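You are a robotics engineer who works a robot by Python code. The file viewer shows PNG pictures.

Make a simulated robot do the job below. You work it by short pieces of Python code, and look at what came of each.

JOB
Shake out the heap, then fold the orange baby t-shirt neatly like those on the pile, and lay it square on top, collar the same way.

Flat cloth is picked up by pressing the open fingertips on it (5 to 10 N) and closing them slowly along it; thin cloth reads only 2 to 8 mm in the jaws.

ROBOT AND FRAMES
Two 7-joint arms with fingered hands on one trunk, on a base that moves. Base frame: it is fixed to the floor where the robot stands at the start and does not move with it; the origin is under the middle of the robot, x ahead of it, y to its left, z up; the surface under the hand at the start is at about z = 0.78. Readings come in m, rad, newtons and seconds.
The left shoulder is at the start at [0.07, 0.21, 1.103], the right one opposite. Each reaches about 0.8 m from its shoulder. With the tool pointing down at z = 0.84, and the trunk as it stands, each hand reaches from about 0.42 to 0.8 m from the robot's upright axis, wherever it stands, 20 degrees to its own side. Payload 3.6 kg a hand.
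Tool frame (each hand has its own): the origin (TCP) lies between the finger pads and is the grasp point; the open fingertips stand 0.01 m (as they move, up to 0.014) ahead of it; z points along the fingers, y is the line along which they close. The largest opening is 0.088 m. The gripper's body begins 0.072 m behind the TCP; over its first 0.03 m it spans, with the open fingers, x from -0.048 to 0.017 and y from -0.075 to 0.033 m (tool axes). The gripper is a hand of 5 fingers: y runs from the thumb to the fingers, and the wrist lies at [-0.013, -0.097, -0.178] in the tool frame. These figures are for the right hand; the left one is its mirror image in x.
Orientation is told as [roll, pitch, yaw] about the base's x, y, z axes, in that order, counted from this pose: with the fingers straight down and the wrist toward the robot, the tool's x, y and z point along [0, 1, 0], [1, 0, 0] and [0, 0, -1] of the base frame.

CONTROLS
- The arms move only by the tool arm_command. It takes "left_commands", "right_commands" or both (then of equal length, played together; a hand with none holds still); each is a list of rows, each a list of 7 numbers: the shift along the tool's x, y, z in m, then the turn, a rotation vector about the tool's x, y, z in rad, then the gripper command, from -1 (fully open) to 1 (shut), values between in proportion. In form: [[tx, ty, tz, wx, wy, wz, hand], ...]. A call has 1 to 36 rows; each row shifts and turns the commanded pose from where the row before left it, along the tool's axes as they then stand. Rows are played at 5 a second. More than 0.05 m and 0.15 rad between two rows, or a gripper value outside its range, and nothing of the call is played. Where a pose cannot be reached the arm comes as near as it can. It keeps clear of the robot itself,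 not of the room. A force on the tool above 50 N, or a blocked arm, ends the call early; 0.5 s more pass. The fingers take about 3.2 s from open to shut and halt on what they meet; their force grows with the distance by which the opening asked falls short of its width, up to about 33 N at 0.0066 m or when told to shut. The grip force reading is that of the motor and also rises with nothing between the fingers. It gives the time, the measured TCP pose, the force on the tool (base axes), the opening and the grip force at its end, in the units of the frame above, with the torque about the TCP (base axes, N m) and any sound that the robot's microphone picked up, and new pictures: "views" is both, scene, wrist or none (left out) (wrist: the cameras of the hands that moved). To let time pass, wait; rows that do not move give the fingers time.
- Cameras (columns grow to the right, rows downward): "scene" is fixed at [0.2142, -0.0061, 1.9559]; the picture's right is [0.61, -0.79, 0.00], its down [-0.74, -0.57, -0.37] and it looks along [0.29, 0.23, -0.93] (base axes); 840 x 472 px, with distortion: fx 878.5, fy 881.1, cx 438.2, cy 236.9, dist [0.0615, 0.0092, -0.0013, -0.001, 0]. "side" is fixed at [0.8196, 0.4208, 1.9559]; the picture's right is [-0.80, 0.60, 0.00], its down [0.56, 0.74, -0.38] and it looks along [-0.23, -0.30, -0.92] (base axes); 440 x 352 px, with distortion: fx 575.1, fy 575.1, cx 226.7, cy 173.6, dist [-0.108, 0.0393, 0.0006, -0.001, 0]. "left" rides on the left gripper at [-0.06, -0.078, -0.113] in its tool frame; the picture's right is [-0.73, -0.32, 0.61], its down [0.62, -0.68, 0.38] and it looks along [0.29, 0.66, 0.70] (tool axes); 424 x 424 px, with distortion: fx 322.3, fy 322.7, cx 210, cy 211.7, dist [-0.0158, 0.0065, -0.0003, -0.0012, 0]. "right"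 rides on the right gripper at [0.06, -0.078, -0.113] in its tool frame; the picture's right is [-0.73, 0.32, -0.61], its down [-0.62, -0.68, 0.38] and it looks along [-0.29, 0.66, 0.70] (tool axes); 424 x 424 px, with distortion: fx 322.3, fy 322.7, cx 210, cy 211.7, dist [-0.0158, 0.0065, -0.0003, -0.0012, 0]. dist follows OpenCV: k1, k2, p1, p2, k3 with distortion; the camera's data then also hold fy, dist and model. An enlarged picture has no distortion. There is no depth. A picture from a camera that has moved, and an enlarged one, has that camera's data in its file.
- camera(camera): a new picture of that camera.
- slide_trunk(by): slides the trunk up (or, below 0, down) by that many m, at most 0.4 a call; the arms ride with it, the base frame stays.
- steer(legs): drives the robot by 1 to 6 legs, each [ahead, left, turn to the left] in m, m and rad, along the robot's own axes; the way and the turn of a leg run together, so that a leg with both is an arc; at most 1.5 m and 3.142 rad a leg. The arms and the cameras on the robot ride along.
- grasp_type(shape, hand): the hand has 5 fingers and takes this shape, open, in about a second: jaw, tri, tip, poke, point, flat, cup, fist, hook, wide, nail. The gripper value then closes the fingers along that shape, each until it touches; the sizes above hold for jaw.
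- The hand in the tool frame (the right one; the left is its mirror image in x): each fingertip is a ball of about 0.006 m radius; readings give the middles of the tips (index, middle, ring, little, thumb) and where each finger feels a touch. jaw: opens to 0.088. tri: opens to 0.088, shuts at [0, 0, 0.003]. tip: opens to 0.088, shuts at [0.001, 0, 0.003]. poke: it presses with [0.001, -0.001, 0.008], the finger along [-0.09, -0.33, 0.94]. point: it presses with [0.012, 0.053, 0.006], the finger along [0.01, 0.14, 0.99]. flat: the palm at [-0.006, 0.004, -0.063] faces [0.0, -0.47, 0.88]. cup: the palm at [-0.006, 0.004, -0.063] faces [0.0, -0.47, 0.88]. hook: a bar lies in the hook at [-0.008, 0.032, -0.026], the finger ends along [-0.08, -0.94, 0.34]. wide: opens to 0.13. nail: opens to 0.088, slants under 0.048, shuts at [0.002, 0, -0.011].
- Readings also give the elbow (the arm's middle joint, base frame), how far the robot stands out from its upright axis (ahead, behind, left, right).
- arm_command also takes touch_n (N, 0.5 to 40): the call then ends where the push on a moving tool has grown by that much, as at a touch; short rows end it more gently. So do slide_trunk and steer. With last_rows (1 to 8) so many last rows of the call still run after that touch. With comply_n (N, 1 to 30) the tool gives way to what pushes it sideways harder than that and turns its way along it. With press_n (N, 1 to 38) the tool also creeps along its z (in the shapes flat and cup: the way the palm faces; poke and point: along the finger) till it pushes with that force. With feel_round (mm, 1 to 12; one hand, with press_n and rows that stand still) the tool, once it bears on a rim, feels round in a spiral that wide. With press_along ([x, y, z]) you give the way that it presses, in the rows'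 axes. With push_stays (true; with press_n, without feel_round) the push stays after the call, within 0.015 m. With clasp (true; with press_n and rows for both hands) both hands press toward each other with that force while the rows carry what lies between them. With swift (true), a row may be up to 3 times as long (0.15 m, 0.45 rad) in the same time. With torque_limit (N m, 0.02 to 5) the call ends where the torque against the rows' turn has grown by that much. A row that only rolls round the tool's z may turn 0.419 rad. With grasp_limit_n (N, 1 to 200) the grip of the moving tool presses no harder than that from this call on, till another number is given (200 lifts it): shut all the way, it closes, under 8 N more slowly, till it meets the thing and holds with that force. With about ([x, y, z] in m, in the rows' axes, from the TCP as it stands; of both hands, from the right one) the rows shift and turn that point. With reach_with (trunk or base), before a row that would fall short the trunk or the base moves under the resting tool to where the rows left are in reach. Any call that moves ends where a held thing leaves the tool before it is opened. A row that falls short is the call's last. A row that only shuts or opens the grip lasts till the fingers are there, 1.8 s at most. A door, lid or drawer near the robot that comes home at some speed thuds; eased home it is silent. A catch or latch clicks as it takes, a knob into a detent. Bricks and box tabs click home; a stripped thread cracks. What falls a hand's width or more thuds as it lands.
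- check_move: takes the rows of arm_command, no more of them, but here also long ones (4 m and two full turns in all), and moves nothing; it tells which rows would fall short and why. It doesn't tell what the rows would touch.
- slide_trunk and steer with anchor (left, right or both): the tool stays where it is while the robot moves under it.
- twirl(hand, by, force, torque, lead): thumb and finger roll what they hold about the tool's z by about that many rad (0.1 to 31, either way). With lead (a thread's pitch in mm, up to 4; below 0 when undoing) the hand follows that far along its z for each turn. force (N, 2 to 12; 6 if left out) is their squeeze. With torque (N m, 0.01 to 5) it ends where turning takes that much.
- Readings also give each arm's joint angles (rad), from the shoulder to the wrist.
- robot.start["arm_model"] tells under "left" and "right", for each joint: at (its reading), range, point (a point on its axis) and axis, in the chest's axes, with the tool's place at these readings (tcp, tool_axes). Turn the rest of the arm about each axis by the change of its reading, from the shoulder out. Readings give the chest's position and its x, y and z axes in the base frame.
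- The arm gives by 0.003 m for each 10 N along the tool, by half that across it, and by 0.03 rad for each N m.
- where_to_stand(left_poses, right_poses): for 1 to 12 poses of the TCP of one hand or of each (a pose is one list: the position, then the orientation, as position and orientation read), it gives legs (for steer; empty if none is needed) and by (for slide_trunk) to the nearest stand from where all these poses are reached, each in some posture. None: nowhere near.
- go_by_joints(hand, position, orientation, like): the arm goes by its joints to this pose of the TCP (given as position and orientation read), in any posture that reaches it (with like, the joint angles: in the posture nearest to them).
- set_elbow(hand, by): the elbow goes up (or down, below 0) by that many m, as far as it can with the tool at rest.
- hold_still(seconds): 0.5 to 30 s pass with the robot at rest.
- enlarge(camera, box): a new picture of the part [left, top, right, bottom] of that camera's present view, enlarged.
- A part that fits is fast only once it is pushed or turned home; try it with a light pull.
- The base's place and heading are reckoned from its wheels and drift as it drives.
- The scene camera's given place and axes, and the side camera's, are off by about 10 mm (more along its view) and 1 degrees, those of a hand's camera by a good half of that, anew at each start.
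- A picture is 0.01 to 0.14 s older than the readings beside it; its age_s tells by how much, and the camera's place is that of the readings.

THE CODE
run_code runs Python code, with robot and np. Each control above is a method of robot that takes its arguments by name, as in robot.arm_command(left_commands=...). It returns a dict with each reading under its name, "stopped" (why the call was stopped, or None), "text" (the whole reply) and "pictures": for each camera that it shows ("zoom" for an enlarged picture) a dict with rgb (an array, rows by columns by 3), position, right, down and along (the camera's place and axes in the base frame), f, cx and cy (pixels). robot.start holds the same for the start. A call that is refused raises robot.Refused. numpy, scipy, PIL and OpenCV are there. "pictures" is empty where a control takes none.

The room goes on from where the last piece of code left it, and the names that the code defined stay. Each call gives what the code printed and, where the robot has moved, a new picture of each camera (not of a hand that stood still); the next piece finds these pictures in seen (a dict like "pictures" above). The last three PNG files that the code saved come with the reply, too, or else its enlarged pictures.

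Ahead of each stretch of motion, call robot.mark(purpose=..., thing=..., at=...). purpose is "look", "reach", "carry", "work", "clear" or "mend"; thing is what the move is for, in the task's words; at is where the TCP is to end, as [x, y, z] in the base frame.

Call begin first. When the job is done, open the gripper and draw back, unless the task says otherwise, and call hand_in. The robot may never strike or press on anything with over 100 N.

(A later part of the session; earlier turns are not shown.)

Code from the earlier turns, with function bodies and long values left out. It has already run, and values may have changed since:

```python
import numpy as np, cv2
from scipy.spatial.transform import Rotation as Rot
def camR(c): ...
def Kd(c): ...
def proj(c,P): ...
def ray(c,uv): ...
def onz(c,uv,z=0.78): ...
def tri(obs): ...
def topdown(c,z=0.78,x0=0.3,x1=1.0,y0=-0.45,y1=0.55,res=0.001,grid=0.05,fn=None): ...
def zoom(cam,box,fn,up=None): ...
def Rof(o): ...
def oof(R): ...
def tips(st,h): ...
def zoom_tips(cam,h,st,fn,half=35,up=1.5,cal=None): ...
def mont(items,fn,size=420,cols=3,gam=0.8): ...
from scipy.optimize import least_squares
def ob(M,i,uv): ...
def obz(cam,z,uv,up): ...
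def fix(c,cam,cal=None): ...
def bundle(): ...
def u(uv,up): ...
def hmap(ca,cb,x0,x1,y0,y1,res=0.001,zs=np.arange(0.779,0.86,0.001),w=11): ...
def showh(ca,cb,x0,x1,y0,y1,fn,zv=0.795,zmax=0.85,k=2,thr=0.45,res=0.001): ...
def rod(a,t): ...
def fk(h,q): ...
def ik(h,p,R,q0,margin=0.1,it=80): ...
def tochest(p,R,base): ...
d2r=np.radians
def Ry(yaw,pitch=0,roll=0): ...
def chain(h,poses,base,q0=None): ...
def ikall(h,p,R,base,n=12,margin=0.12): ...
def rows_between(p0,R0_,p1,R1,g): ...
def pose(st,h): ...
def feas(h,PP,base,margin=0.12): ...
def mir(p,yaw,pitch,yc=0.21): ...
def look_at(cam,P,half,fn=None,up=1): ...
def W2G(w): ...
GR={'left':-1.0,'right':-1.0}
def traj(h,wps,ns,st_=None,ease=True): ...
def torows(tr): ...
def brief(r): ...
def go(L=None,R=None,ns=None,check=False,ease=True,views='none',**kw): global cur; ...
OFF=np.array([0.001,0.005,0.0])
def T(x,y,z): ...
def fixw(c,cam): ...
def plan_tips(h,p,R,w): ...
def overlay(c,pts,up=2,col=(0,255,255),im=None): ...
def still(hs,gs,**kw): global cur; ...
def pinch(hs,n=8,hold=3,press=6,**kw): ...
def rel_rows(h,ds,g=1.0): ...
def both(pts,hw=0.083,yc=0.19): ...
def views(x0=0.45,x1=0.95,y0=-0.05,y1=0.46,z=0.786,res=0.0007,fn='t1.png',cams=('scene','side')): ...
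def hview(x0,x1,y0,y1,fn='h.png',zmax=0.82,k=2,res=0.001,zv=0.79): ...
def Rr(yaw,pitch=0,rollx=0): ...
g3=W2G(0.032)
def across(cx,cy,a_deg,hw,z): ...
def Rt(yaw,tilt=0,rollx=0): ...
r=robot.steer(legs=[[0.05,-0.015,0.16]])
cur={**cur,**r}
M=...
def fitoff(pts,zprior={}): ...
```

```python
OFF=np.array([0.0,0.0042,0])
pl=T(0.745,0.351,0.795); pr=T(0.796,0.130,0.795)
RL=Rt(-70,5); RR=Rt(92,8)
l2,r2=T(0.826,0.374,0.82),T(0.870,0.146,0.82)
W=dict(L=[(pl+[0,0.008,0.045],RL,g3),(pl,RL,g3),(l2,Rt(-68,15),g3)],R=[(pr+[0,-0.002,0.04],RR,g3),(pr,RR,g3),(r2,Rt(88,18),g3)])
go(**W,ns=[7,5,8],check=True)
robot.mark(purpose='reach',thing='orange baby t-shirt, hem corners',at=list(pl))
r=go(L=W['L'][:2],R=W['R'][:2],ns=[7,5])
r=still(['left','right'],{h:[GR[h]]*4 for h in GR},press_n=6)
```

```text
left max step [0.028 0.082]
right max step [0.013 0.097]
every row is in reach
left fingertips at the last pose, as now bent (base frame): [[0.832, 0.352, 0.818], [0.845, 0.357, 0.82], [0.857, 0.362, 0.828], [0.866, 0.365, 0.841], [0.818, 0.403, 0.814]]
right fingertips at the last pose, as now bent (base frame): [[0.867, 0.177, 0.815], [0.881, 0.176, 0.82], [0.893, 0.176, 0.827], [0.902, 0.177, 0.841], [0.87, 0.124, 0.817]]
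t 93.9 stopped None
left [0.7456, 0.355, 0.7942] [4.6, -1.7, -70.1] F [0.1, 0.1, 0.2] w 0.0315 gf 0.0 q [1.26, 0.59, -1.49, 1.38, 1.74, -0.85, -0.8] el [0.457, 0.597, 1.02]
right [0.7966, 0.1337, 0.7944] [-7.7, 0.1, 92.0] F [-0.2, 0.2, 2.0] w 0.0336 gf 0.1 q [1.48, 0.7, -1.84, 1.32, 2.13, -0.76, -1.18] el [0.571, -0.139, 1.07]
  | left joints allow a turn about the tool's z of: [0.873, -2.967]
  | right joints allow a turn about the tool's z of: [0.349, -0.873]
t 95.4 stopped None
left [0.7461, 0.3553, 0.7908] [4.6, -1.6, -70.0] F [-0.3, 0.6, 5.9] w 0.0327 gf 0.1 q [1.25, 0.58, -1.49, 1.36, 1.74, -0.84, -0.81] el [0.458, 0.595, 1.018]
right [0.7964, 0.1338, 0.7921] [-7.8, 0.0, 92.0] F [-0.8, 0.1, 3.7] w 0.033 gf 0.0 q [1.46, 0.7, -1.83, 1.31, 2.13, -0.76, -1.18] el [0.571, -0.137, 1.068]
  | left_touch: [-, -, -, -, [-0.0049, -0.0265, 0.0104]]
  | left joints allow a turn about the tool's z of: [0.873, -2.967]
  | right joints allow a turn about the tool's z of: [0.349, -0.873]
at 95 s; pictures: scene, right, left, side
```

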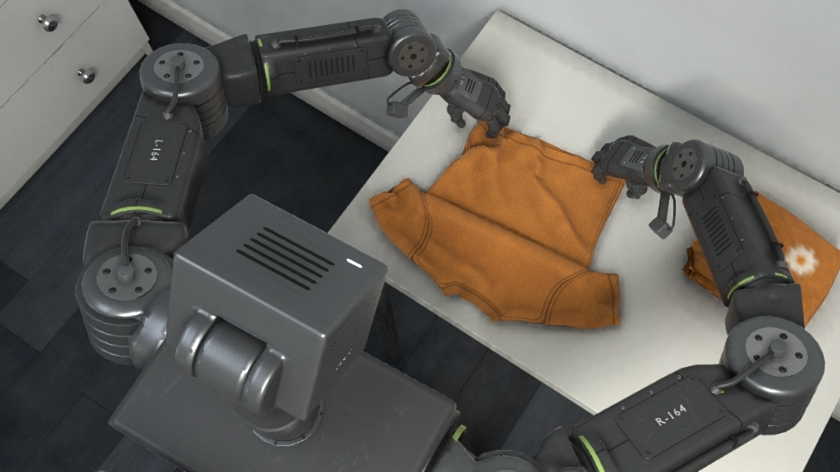

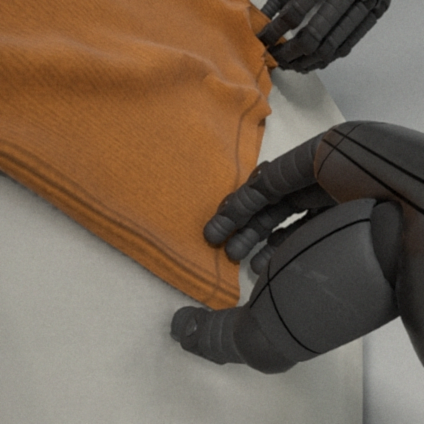

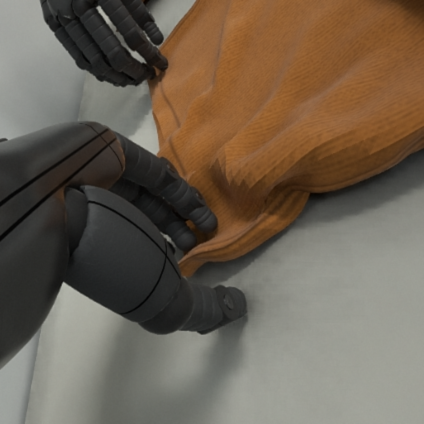

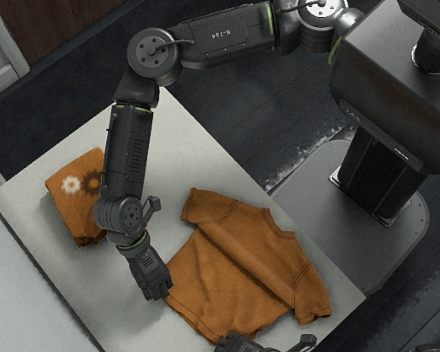

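```python
robot.mark(purpose='work',thing='orange baby t-shirt, draw the body smooth',at=list(l2))
r=pinch(['left','right'],n=7,hold=2)
l2,r2=T(0.815,0.368,0.82),T(0.860,0.143,0.82)
W=dict(L=[(pl+[0.008,0.004,0.018],RL,1),(l2,Rt(-72,12),1)],R=[(pr+[0.008,0,0.018],RR,1),(r2,Rt(92,15),1)])
r=go(**W,ns=[3,7])
views(y0=-0.02,y1=0.47)
```

```text
t 99.7 stopped None
left [0.7458, 0.3542, 0.7906] [4.6, -1.9, -70.1] F [-1.3, 0.4, 7.7] w 0.006 gf 33.1 q [1.24, 0.58, -1.49, 1.36, 1.74, -0.84, -0.82] el [0.458, 0.594, 1.017]
right [0.7967, 0.1342, 0.7916] [-7.8, 0.0, 91.9] F [-0.7, 0.9, 7.3] w 0.0018 gf 33.1 q [1.46, 0.7, -1.83, 1.3, 2.13, -0.76, -1.19] el [0.571, -0.136, 1.067]
  | left joints allow a turn about the tool's z of: [0.873, -2.967]
  | right joints allow a turn about the tool's z of: [0.349, -0.873]
t 102.2 stopped None
left [0.8157, 0.3728, 0.8167] [11.2, -3.3, -72.3] F [0.3, -1.1, 0.2] w 0.0018 gf 32.6 q [1.27, 0.45, -1.38, 1.05, 1.8, -0.92, -1.09] el [0.482, 0.561, 1.021]
right [0.8605, 0.1469, 0.8172] [-15.1, 0.8, 92.2] F [-1.3, 0.4, 0.6] w 0.0012 gf 32.8 q [1.46, 0.57, -1.74, 1.07, 2.11, -0.81, -1.3] el [0.586, -0.101, 1.066]
  | left joints allow a turn about the tool's z of: [0.524, -0.349]
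  | right joints allow a turn about the tool's z of: [0.349, -0.524]
at 102 s; pictures: scene, right, left, side, t1.png
```

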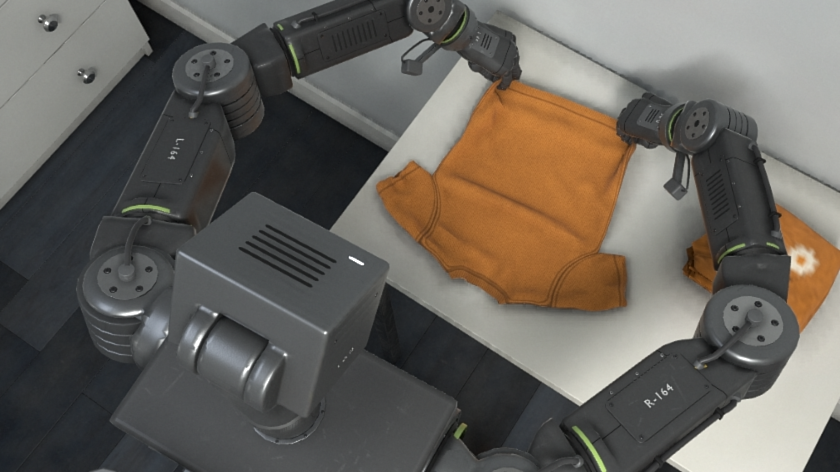

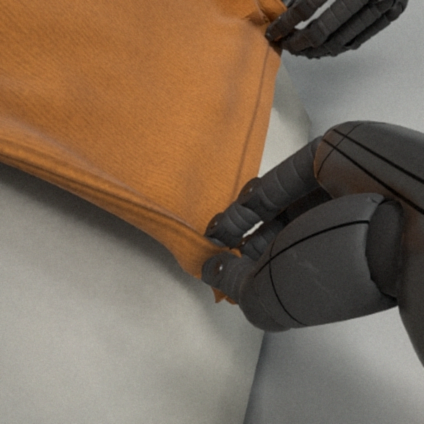

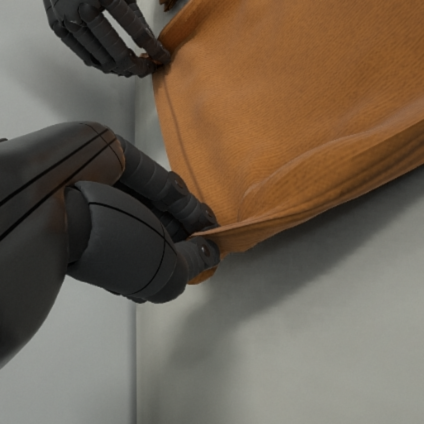

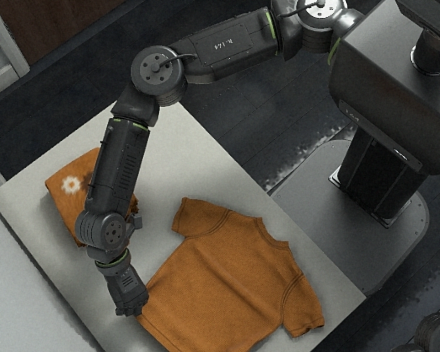

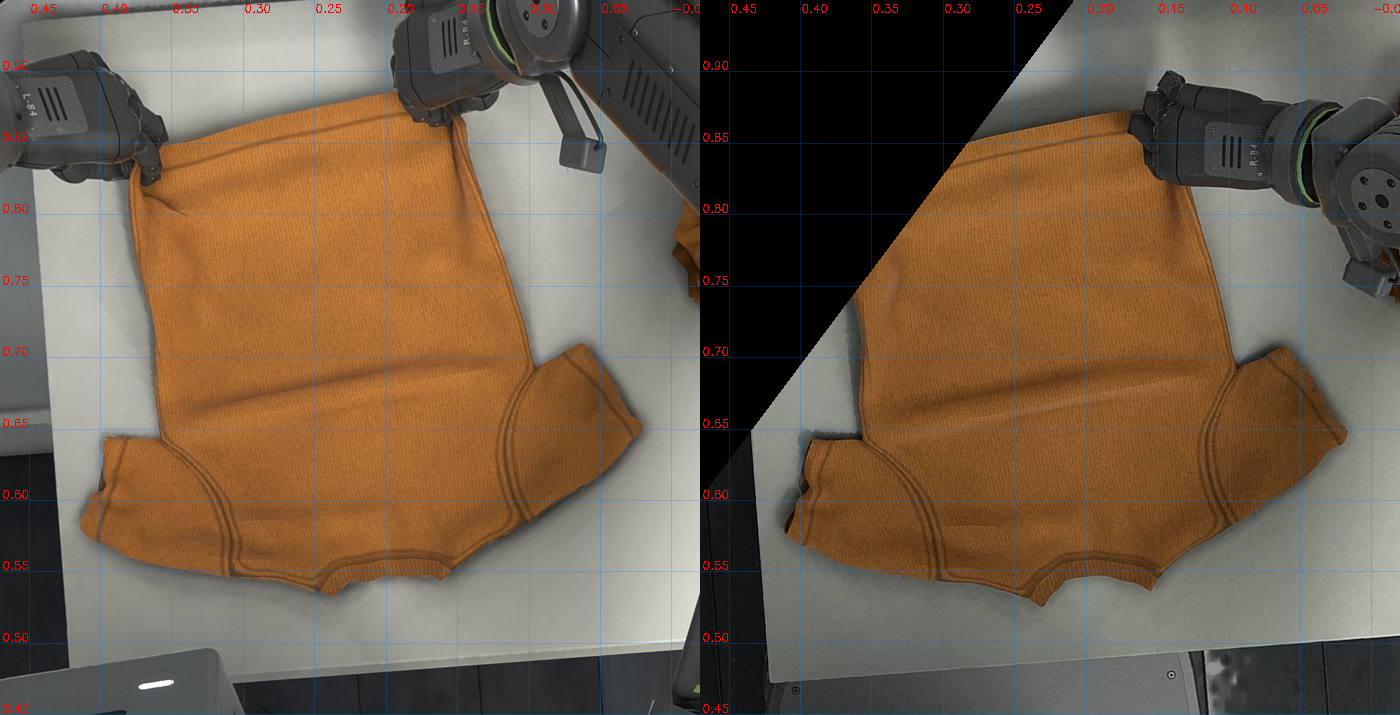

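```python
l3,r3=T(0.820,0.369,0.797),T(0.865,0.144,0.797)
robot.mark(purpose='carry',thing='orange baby t-shirt, lay the hem flat',at=list(l3))
r=go(L=[(l3,Rt(-74,12),1)],R=[(r3,Rt(94,15),1)],ns=[4])
robot.mark(purpose='clear',thing='orange baby t-shirt, right hem corner',at=list(r3+[0,-0.012,0.04]))
r=still(['right'],{'right':list(np.linspace(1,g3,5)[1:])+[g3]*1})
W=dict(R=[(r3+[0,-0.012,0.04],Rt(92,15),g3),(T(0.70,0.27,0.90),Rt(82,5),g3),(T(0.605,0.388,0.845),Ry(77),g3)])
go(**W,ns=[4,8,7],check=True)
robot.mark(purpose='reach',thing='orange baby t-shirt, left cuff',at=list(T(0.605,0.388,0.845)))
r=go(**W,ns=[4,8,7])
views(y0=-0.02,y1=0.47)
```

```text
t 103.7 stopped None
left [0.8203, 0.3726, 0.7973] [11.8, -3.6, -74.2] F [0.3, -0.8, 0.1] w 0.0018 gf 33.1 q [1.24, 0.41, -1.38, 0.96, 1.84, -0.91, -1.2] el [0.486, 0.55, 1.013]
right [0.8652, 0.1491, 0.7969] [-14.9, 0.8, 93.9] F [-0.6, 0.8, 0.5] w 0.0012 gf 32.9 q [1.42, 0.52, -1.75, 0.96, 2.18, -0.82, -1.41] el [0.589, -0.086, 1.055]
  | left joints allow a turn about the tool's z of: [0.349, -0.524]
  | right joints allow a turn about the tool's z of: [0.524, -0.349]
t 106.1 stopped None
left [0.8204, 0.3727, 0.7974] [11.9, -3.5, -74.1] F [0.2, -0.3, 0.4] w 0.0018 gf 32.8 q [1.24, 0.41, -1.38, 0.96, 1.84, -0.91, -1.2] el [0.486, 0.55, 1.014]
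right [0.8655, 0.1487, 0.7968] [-15.0, 0.8, 93.8] F [-0.5, 0.3, 0.7] w 0.0303 gf 0.1 q [1.42, 0.52, -1.75, 0.96, 2.18, -0.82, -1.41] el [0.589, -0.086, 1.055]
  | right joints allow a turn about the tool's z of: [0.524, -0.349]
right max step [0.037 0.039]
every row is in reach
right fingertips at the last pose, as now bent (base frame): [[0.605, 0.416, 0.841], [0.619, 0.412, 0.84], [0.633, 0.409, 0.844], [0.645, 0.408, 0.854], [0.6, 0.372, 0.842]]
t 110.4 stopped None
left [0.8199, 0.3738, 0.7971] [11.9, -3.6, -74.1] F [0.0, -0.1, 0.1] w 0.0018 gf 33.2 q [1.24, 0.41, -1.38, 0.96, 1.84, -0.91, -1.2] el [0.486, 0.55, 1.013]
right [0.6046, 0.3935, 0.8445] [-0.1, 0.2, 77.0] F [0.3, 0.1, 0.7] w 0.0303 gf 0.0 q [1.78, 0.13, -2.04, 1.74, 1.28, -0.53, 0.67] el [0.597, 0.032, 1.152]
  | right joints allow a turn about the tool's z of: [1.745, 0.0]
at 110 s; pictures: scene, right, left, side, t1.png
```

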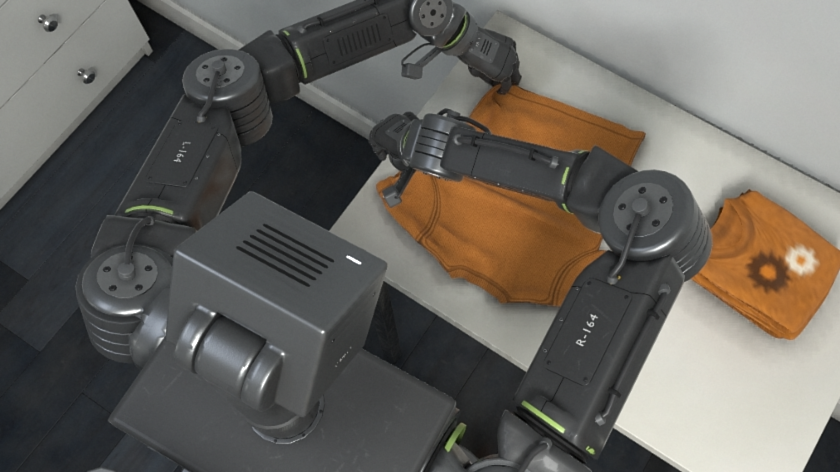

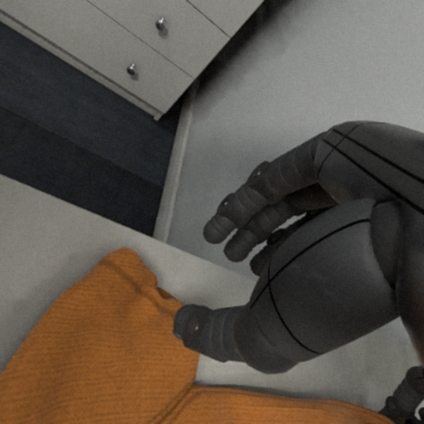

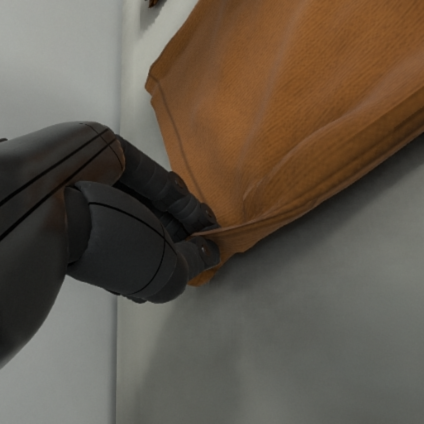

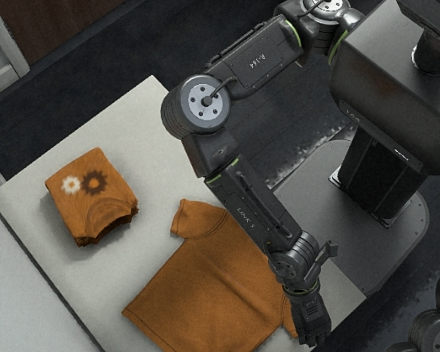

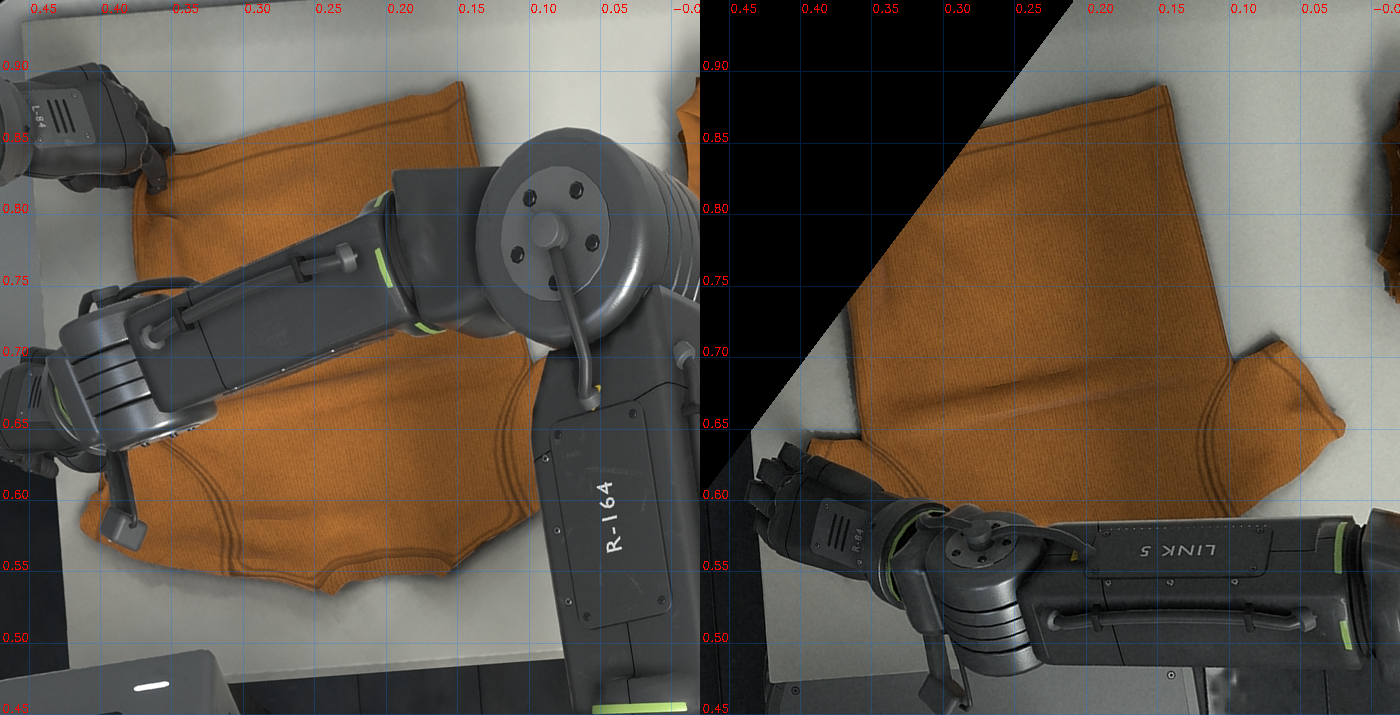

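```python
cr=fixw(seen['right'],'right')
print(onz(cr,[[125,248],[158,275],[178,300],[197,384]],0.789))
pr=T(0.604,0.396,0.794)
r=go(R=[(pr,Ry(77),g3)],ns=[6])
r=still(['right'],{'right':[g3]*4},press_n=6)
```

```text
[[0.57994641 0.40988511 0.789     ]
 [0.60376793 0.40304719 0.789     ]
 [0.62029564 0.39375899 0.789     ]
 [0.64324267 0.35387603 0.789     ]]
t 112.0 stopped None
left [0.8199, 0.3737, 0.7972] [11.9, -3.6, -74.1] F [-0.1, -0.2, 0.0] w 0.0018 gf 33.1 q [1.24, 0.41, -1.38, 0.96, 1.84, -0.91, -1.2] el [0.486, 0.55, 1.013]
right [0.6045, 0.3998, 0.7935] [-0.2, 0.1, 77.1] F [0.1, 0.1, 0.8] w 0.0303 gf 0.0 q [1.61, 0.11, -2.03, 1.66, 1.13, -0.55, 0.68] el [0.6, 0.039, 1.102]
  | right joints allow a turn about the tool's z of: [1.745, 0.0]
t 113.2 stopped None
left [0.8198, 0.3736, 0.7973] [11.9, -3.6, -74.1] F [-0.1, -0.6, -0.3] w 0.0018 gf 32.7 q [1.24, 0.41, -1.38, 0.96, 1.84, -0.91, -1.2] el [0.486, 0.55, 1.013]
right [0.6044, 0.4001, 0.7907] [-0.2, 0.2, 77.1] F [0.6, -0.1, 4.3] w 0.0315 gf 0.1 q [1.61, 0.1, -2.03, 1.66, 1.13, -0.55, 0.68] el [0.6, 0.04, 1.1]
  | right joints allow a turn about the tool's z of: [1.745, 0.0]
at 113 s; pictures: scene, right, side
```

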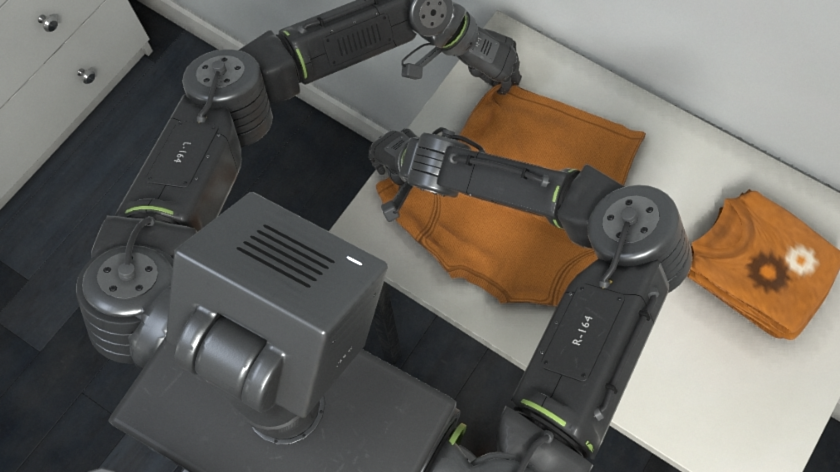

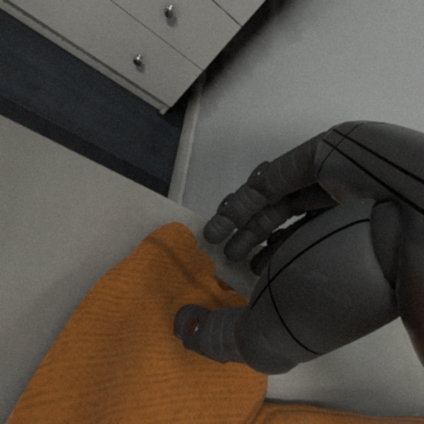

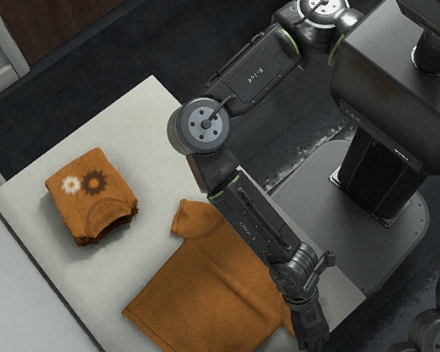

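```python
robot.mark(purpose='work',thing='orange baby t-shirt, fold the left side in',at=list(T(0.638,0.207,0.805)))
r=pinch(['right'],n=7,hold=2)
O=np.array([0.6665,0.2275]); AX=d2r(11.3)
def SF(u_,v_,z): return T(O[0]+u_*np.cos(AX)-v_*np.sin(AX),O[1]+u_*np.sin(AX)+v_*np.cos(AX),z)
def toSF(p,told=True):
    d=np.array(p[:2])-O-(OFF[:2] if told else 0); return np.array([d[0]*np.cos(AX)+d[1]*np.sin(AX),-d[0]*np.sin(AX)+d[1]*np.cos(AX)])
def arc(h,u1,v1,z1,hgt,R1,n=6,g=1):
    p0,Ra=pose(cur,h); u0,v0=toSF(p0); dR=Rot.from_matrix(R1@Ra.T).as_rotvec(); out=[]
    for k in range(1,n+1):
        th=np.pi*k/n; s=(1-np.cos(th))/2
        out.append((SF(u0+(u1-u0)*s,v0+(v1-v0)*s,p0[2]+(z1-p0[2])*s+hgt*np.sin(th)),Rot.from_rotvec(dR*k/n).as_matrix()@Ra,g))
    return out
print(toSF(cur['left_position']),toSF(cur['right_position']))
W=dict(L=arc('left',0.179,0.045,0.803,0.028,Rt(-80,12)),R=arc('right',-0.029,-0.015,0.805,0.07,Ry(115)))
go(**W,ns=[3]*6,check=True)
```

```text
t 116.6 stopped None
left [0.8198, 0.3733, 0.7972] [11.9, -3.5, -74.2] F [-0.4, 0.1, -0.1] w 0.0018 gf 32.7 q [1.24, 0.41, -1.38, 0.96, 1.84, -0.91, -1.2] el [0.486, 0.55, 1.013]
right [0.605, 0.4002, 0.789] [-0.1, -0.1, 77.1] F [2.7, -0.1, 7.6] w 0.0039 gf 32.7 q [1.6, 0.1, -2.03, 1.66, 1.12, -0.54, 0.68] el [0.6, 0.04, 1.097]
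  | right_touch: [[0.0073, 0.008, 0.0087], -, -, -, -]
  | right joints allow a turn about the tool's z of: [1.745, 0.0]
[0.1780742  0.10881649] [-0.02729088  0.17728426]
left max step [0.006 0.007]
right max step [0.017 0.042]
every row is in reach
left fingertips at the last pose, as now bent (base frame): [[0.83, 0.3, 0.798], [0.843, 0.305, 0.802], [0.855, 0.313, 0.808], [0.866, 0.314, 0.82], [0.832, 0.307, 0.805]]
right fingertips at the last pose, as now bent (base frame): [[0.632, 0.216, 0.801], [0.645, 0.22, 0.802], [0.66, 0.224, 0.803], [0.67, 0.23, 0.813], [0.638, 0.212, 0.804]]
at 117 s; pictures: scene, right, side
```

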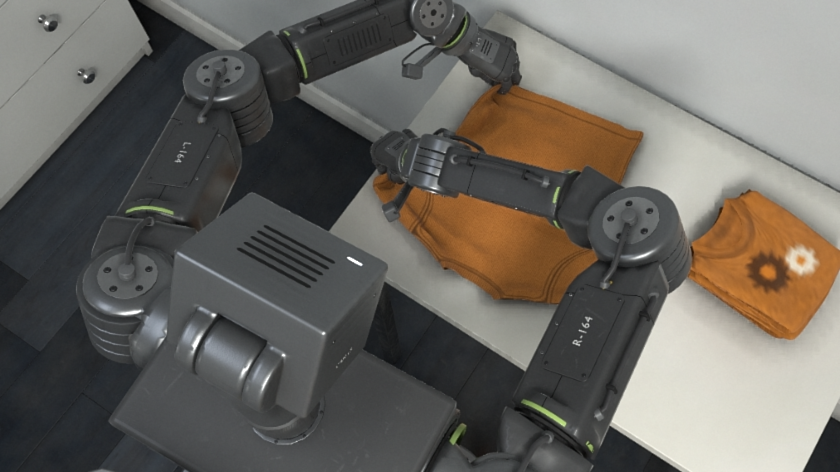

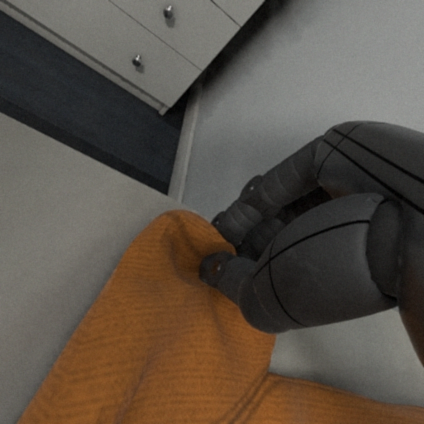

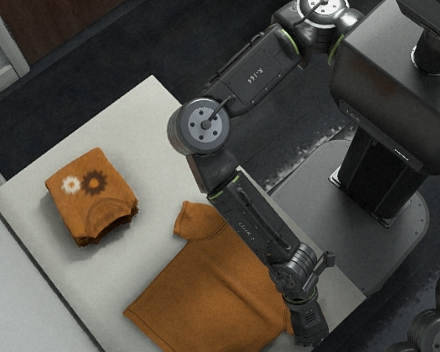

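```python
cs=views(y0=-0.02,y1=0.47,res=0.0006)
```

```text
at 117 s; pictures: t1.png
```

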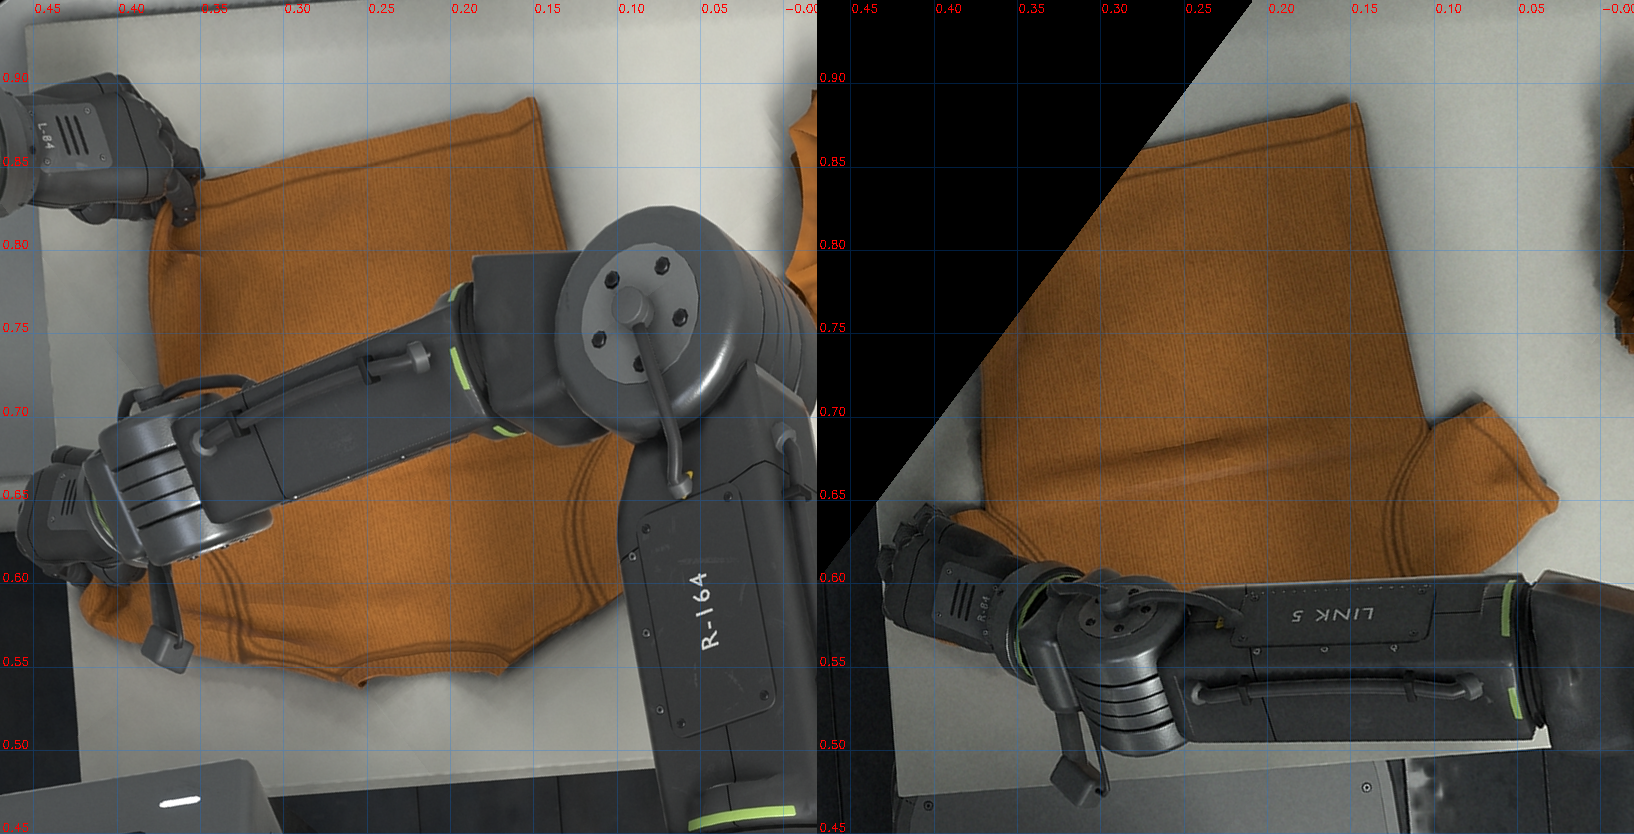

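```python
O=np.array([0.669,0.236]); AX=d2r(10.5)
ul,vl=toSF(cur['left_position']); ur,vr=toSF(cur['right_position']); print(ul,vl,ur,vr)
W=dict(L=arc('left',ul+0.001,0.046,0.803,0.028,Rt(-80,12)),R=arc('right',ur,-0.012,0.805,0.07,Ry(115)))
r=go(**W,ns=[3]*6)
cs=views(y0=-0.02,y1=0.47,res=0.0006)
```

```text
0.17253038850364913 0.10339011095254656 -0.03377063000534955 0.1689838588417302
t 120.7 stopped None
left [0.8322, 0.3165, 0.8028] [11.9, -2.0, -80.5] F [0.1, -0.3, 0.0] w 0.0015 gf 33.0 q [1.27, 0.22, -1.36, 0.78, 1.83, -0.99, -1.29] el [0.509, 0.496, 1.018]
right [0.6367, 0.2213, 0.8028] [0.3, -0.2, 114.4] F [0.6, 0.1, 0.8] w 0.0021 gf 33.1 q [1.48, 0.64, -1.84, 1.73, 2.01, -0.83, -1.0] el [0.579, -0.119, 1.072]
  | left joints allow a turn about the tool's z of: [0.175, -0.524]
  | right joints allow a turn about the tool's z of: [0.349, -1.745]
at 121 s; pictures: scene, right, left, side, t1.png
```

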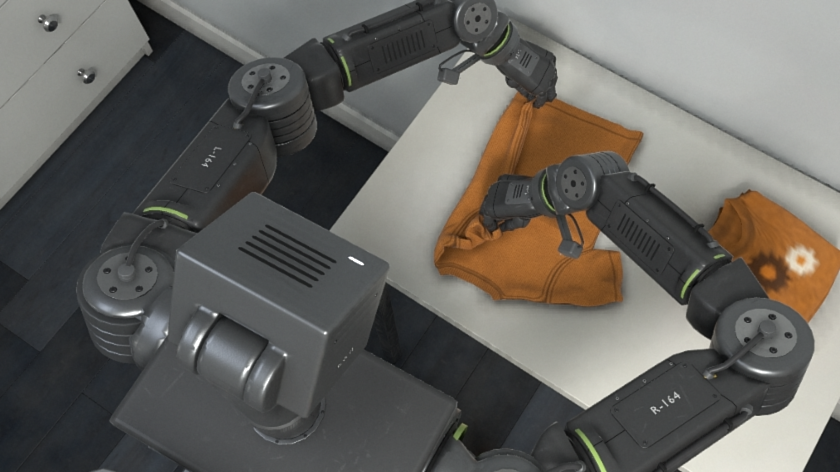

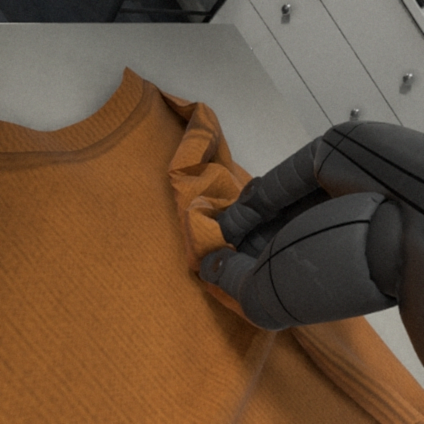

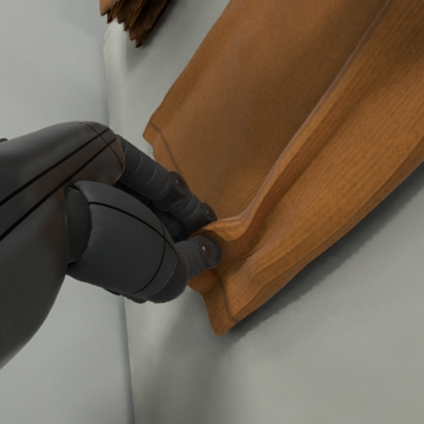

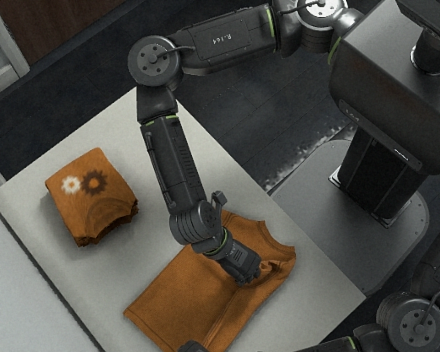

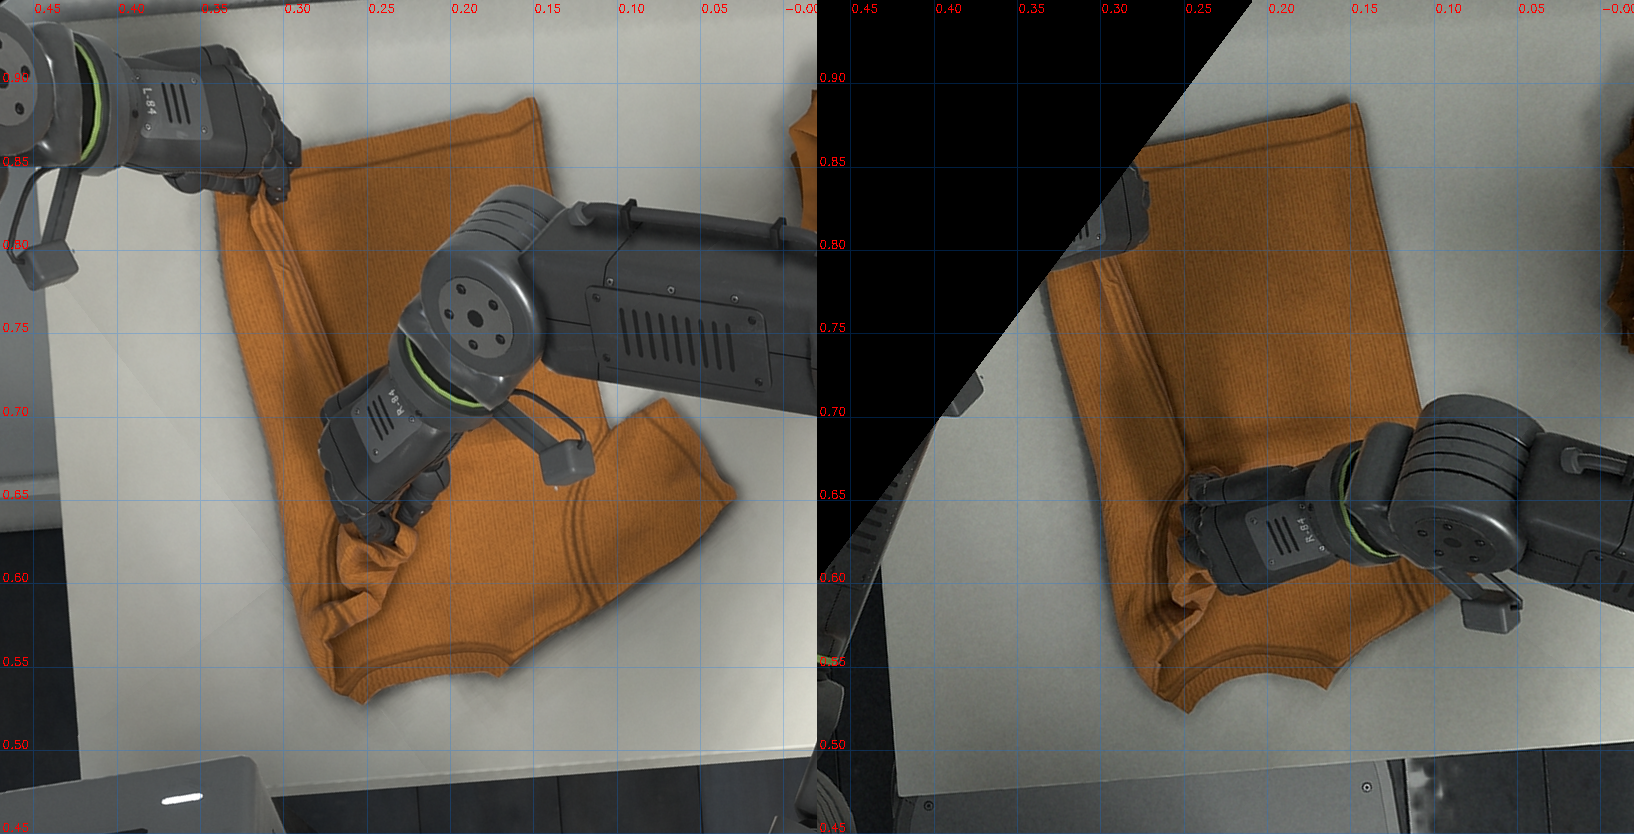

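```python
robot.mark(purpose='mend',thing='orange baby t-shirt, lay the left sleeve smooth',at=list(SF(ur,-0.008,0.806)))
W=dict(R=[(SF(ur,0.03,0.845),Ry(108),1),(SF(ur,0.085,0.862),Ry(98),1),(SF(ur,0.14,0.822),Ry(88),1)])
r=go(**W,ns=[4,4,5])
cs=views(y0=-0.02,y1=0.47,res=0.0006)
```

```text
t 123.7 stopped None
left [0.832, 0.317, 0.8029] [11.9, -2.0, -80.5] F [0.4, -0.2, -0.6] w 0.0015 gf 33.1 q [1.27, 0.22, -1.36, 0.78, 1.83, -0.99, -1.29] el [0.51, 0.496, 1.018]
right [0.6093, 0.3726, 0.822] [-0.2, 0.1, 88.5] F [0.9, -1.2, 0.6] w 0.0009 gf 32.9 q [1.69, 0.2, -2.03, 1.71, 1.51, -0.48, 0.17] el [0.602, 0.01, 1.126]
  | right joints allow a turn about the tool's z of: [0.0, 0.0]
at 124 s; pictures: scene, right, side, t1.png
```

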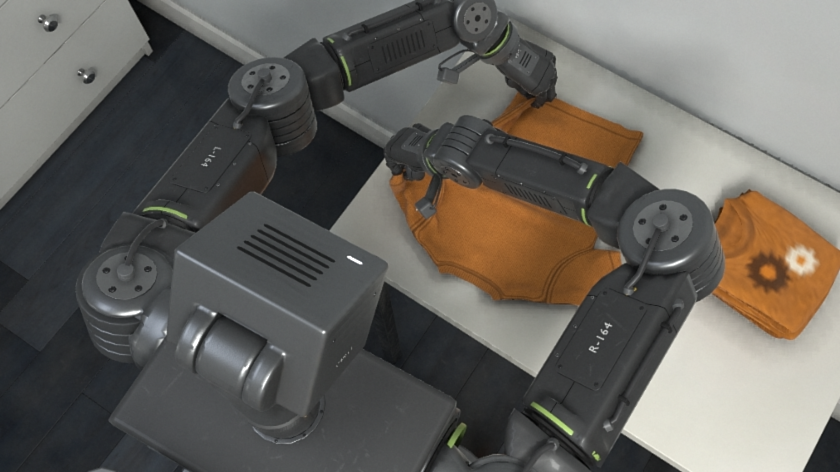

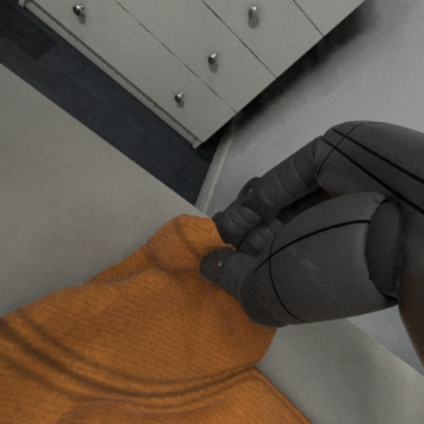

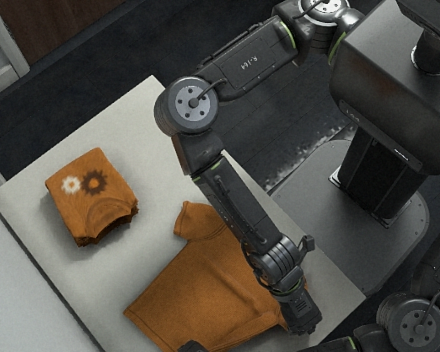

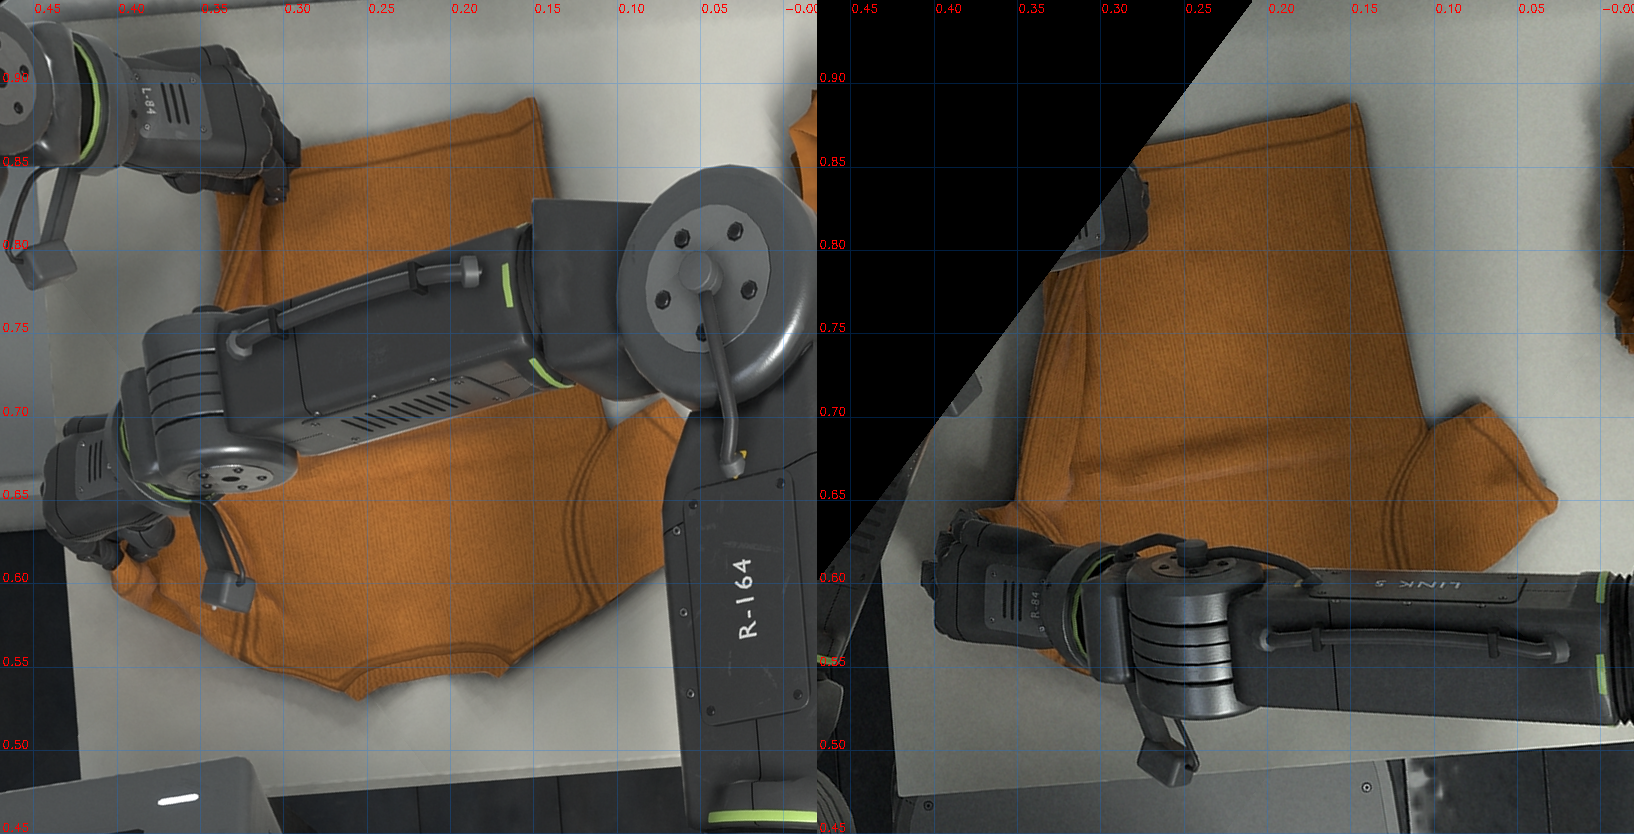

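```python
robot.mark(purpose='work',thing='orange baby t-shirt, fold the left side in',at=list(SF(ur,-0.008,0.805)))
W=dict(R=[(SF(ur,0.09,0.838),Ry(96),1),(SF(ur,0.04,0.826),Ry(104),1),(SF(ur,-0.008,0.805),Ry(110),1)])
r=go(**W,ns=[4,4,5])
cs=views(y0=-0.02,y1=0.47,res=0.0006)
```

```text
t 126.7 stopped None
left [0.8321, 0.3165, 0.8027] [11.9, -2.0, -80.5] F [0.4, 0.0, 0.1] w 0.0015 gf 32.7 q [1.27, 0.22, -1.36, 0.78, 1.83, -0.99, -1.29] el [0.51, 0.496, 1.018]
right [0.6371, 0.2255, 0.8044] [0.0, -0.2, 109.6] F [0.5, 0.1, 0.6] w 0.0009 gf 32.9 q [1.5, 0.64, -1.85, 1.76, 1.96, -0.77, -0.88] el [0.579, -0.122, 1.075]
  | right joints allow a turn about the tool's z of: [0.349, -1.745]
at 127 s; pictures: scene, right, side, t1.png
```

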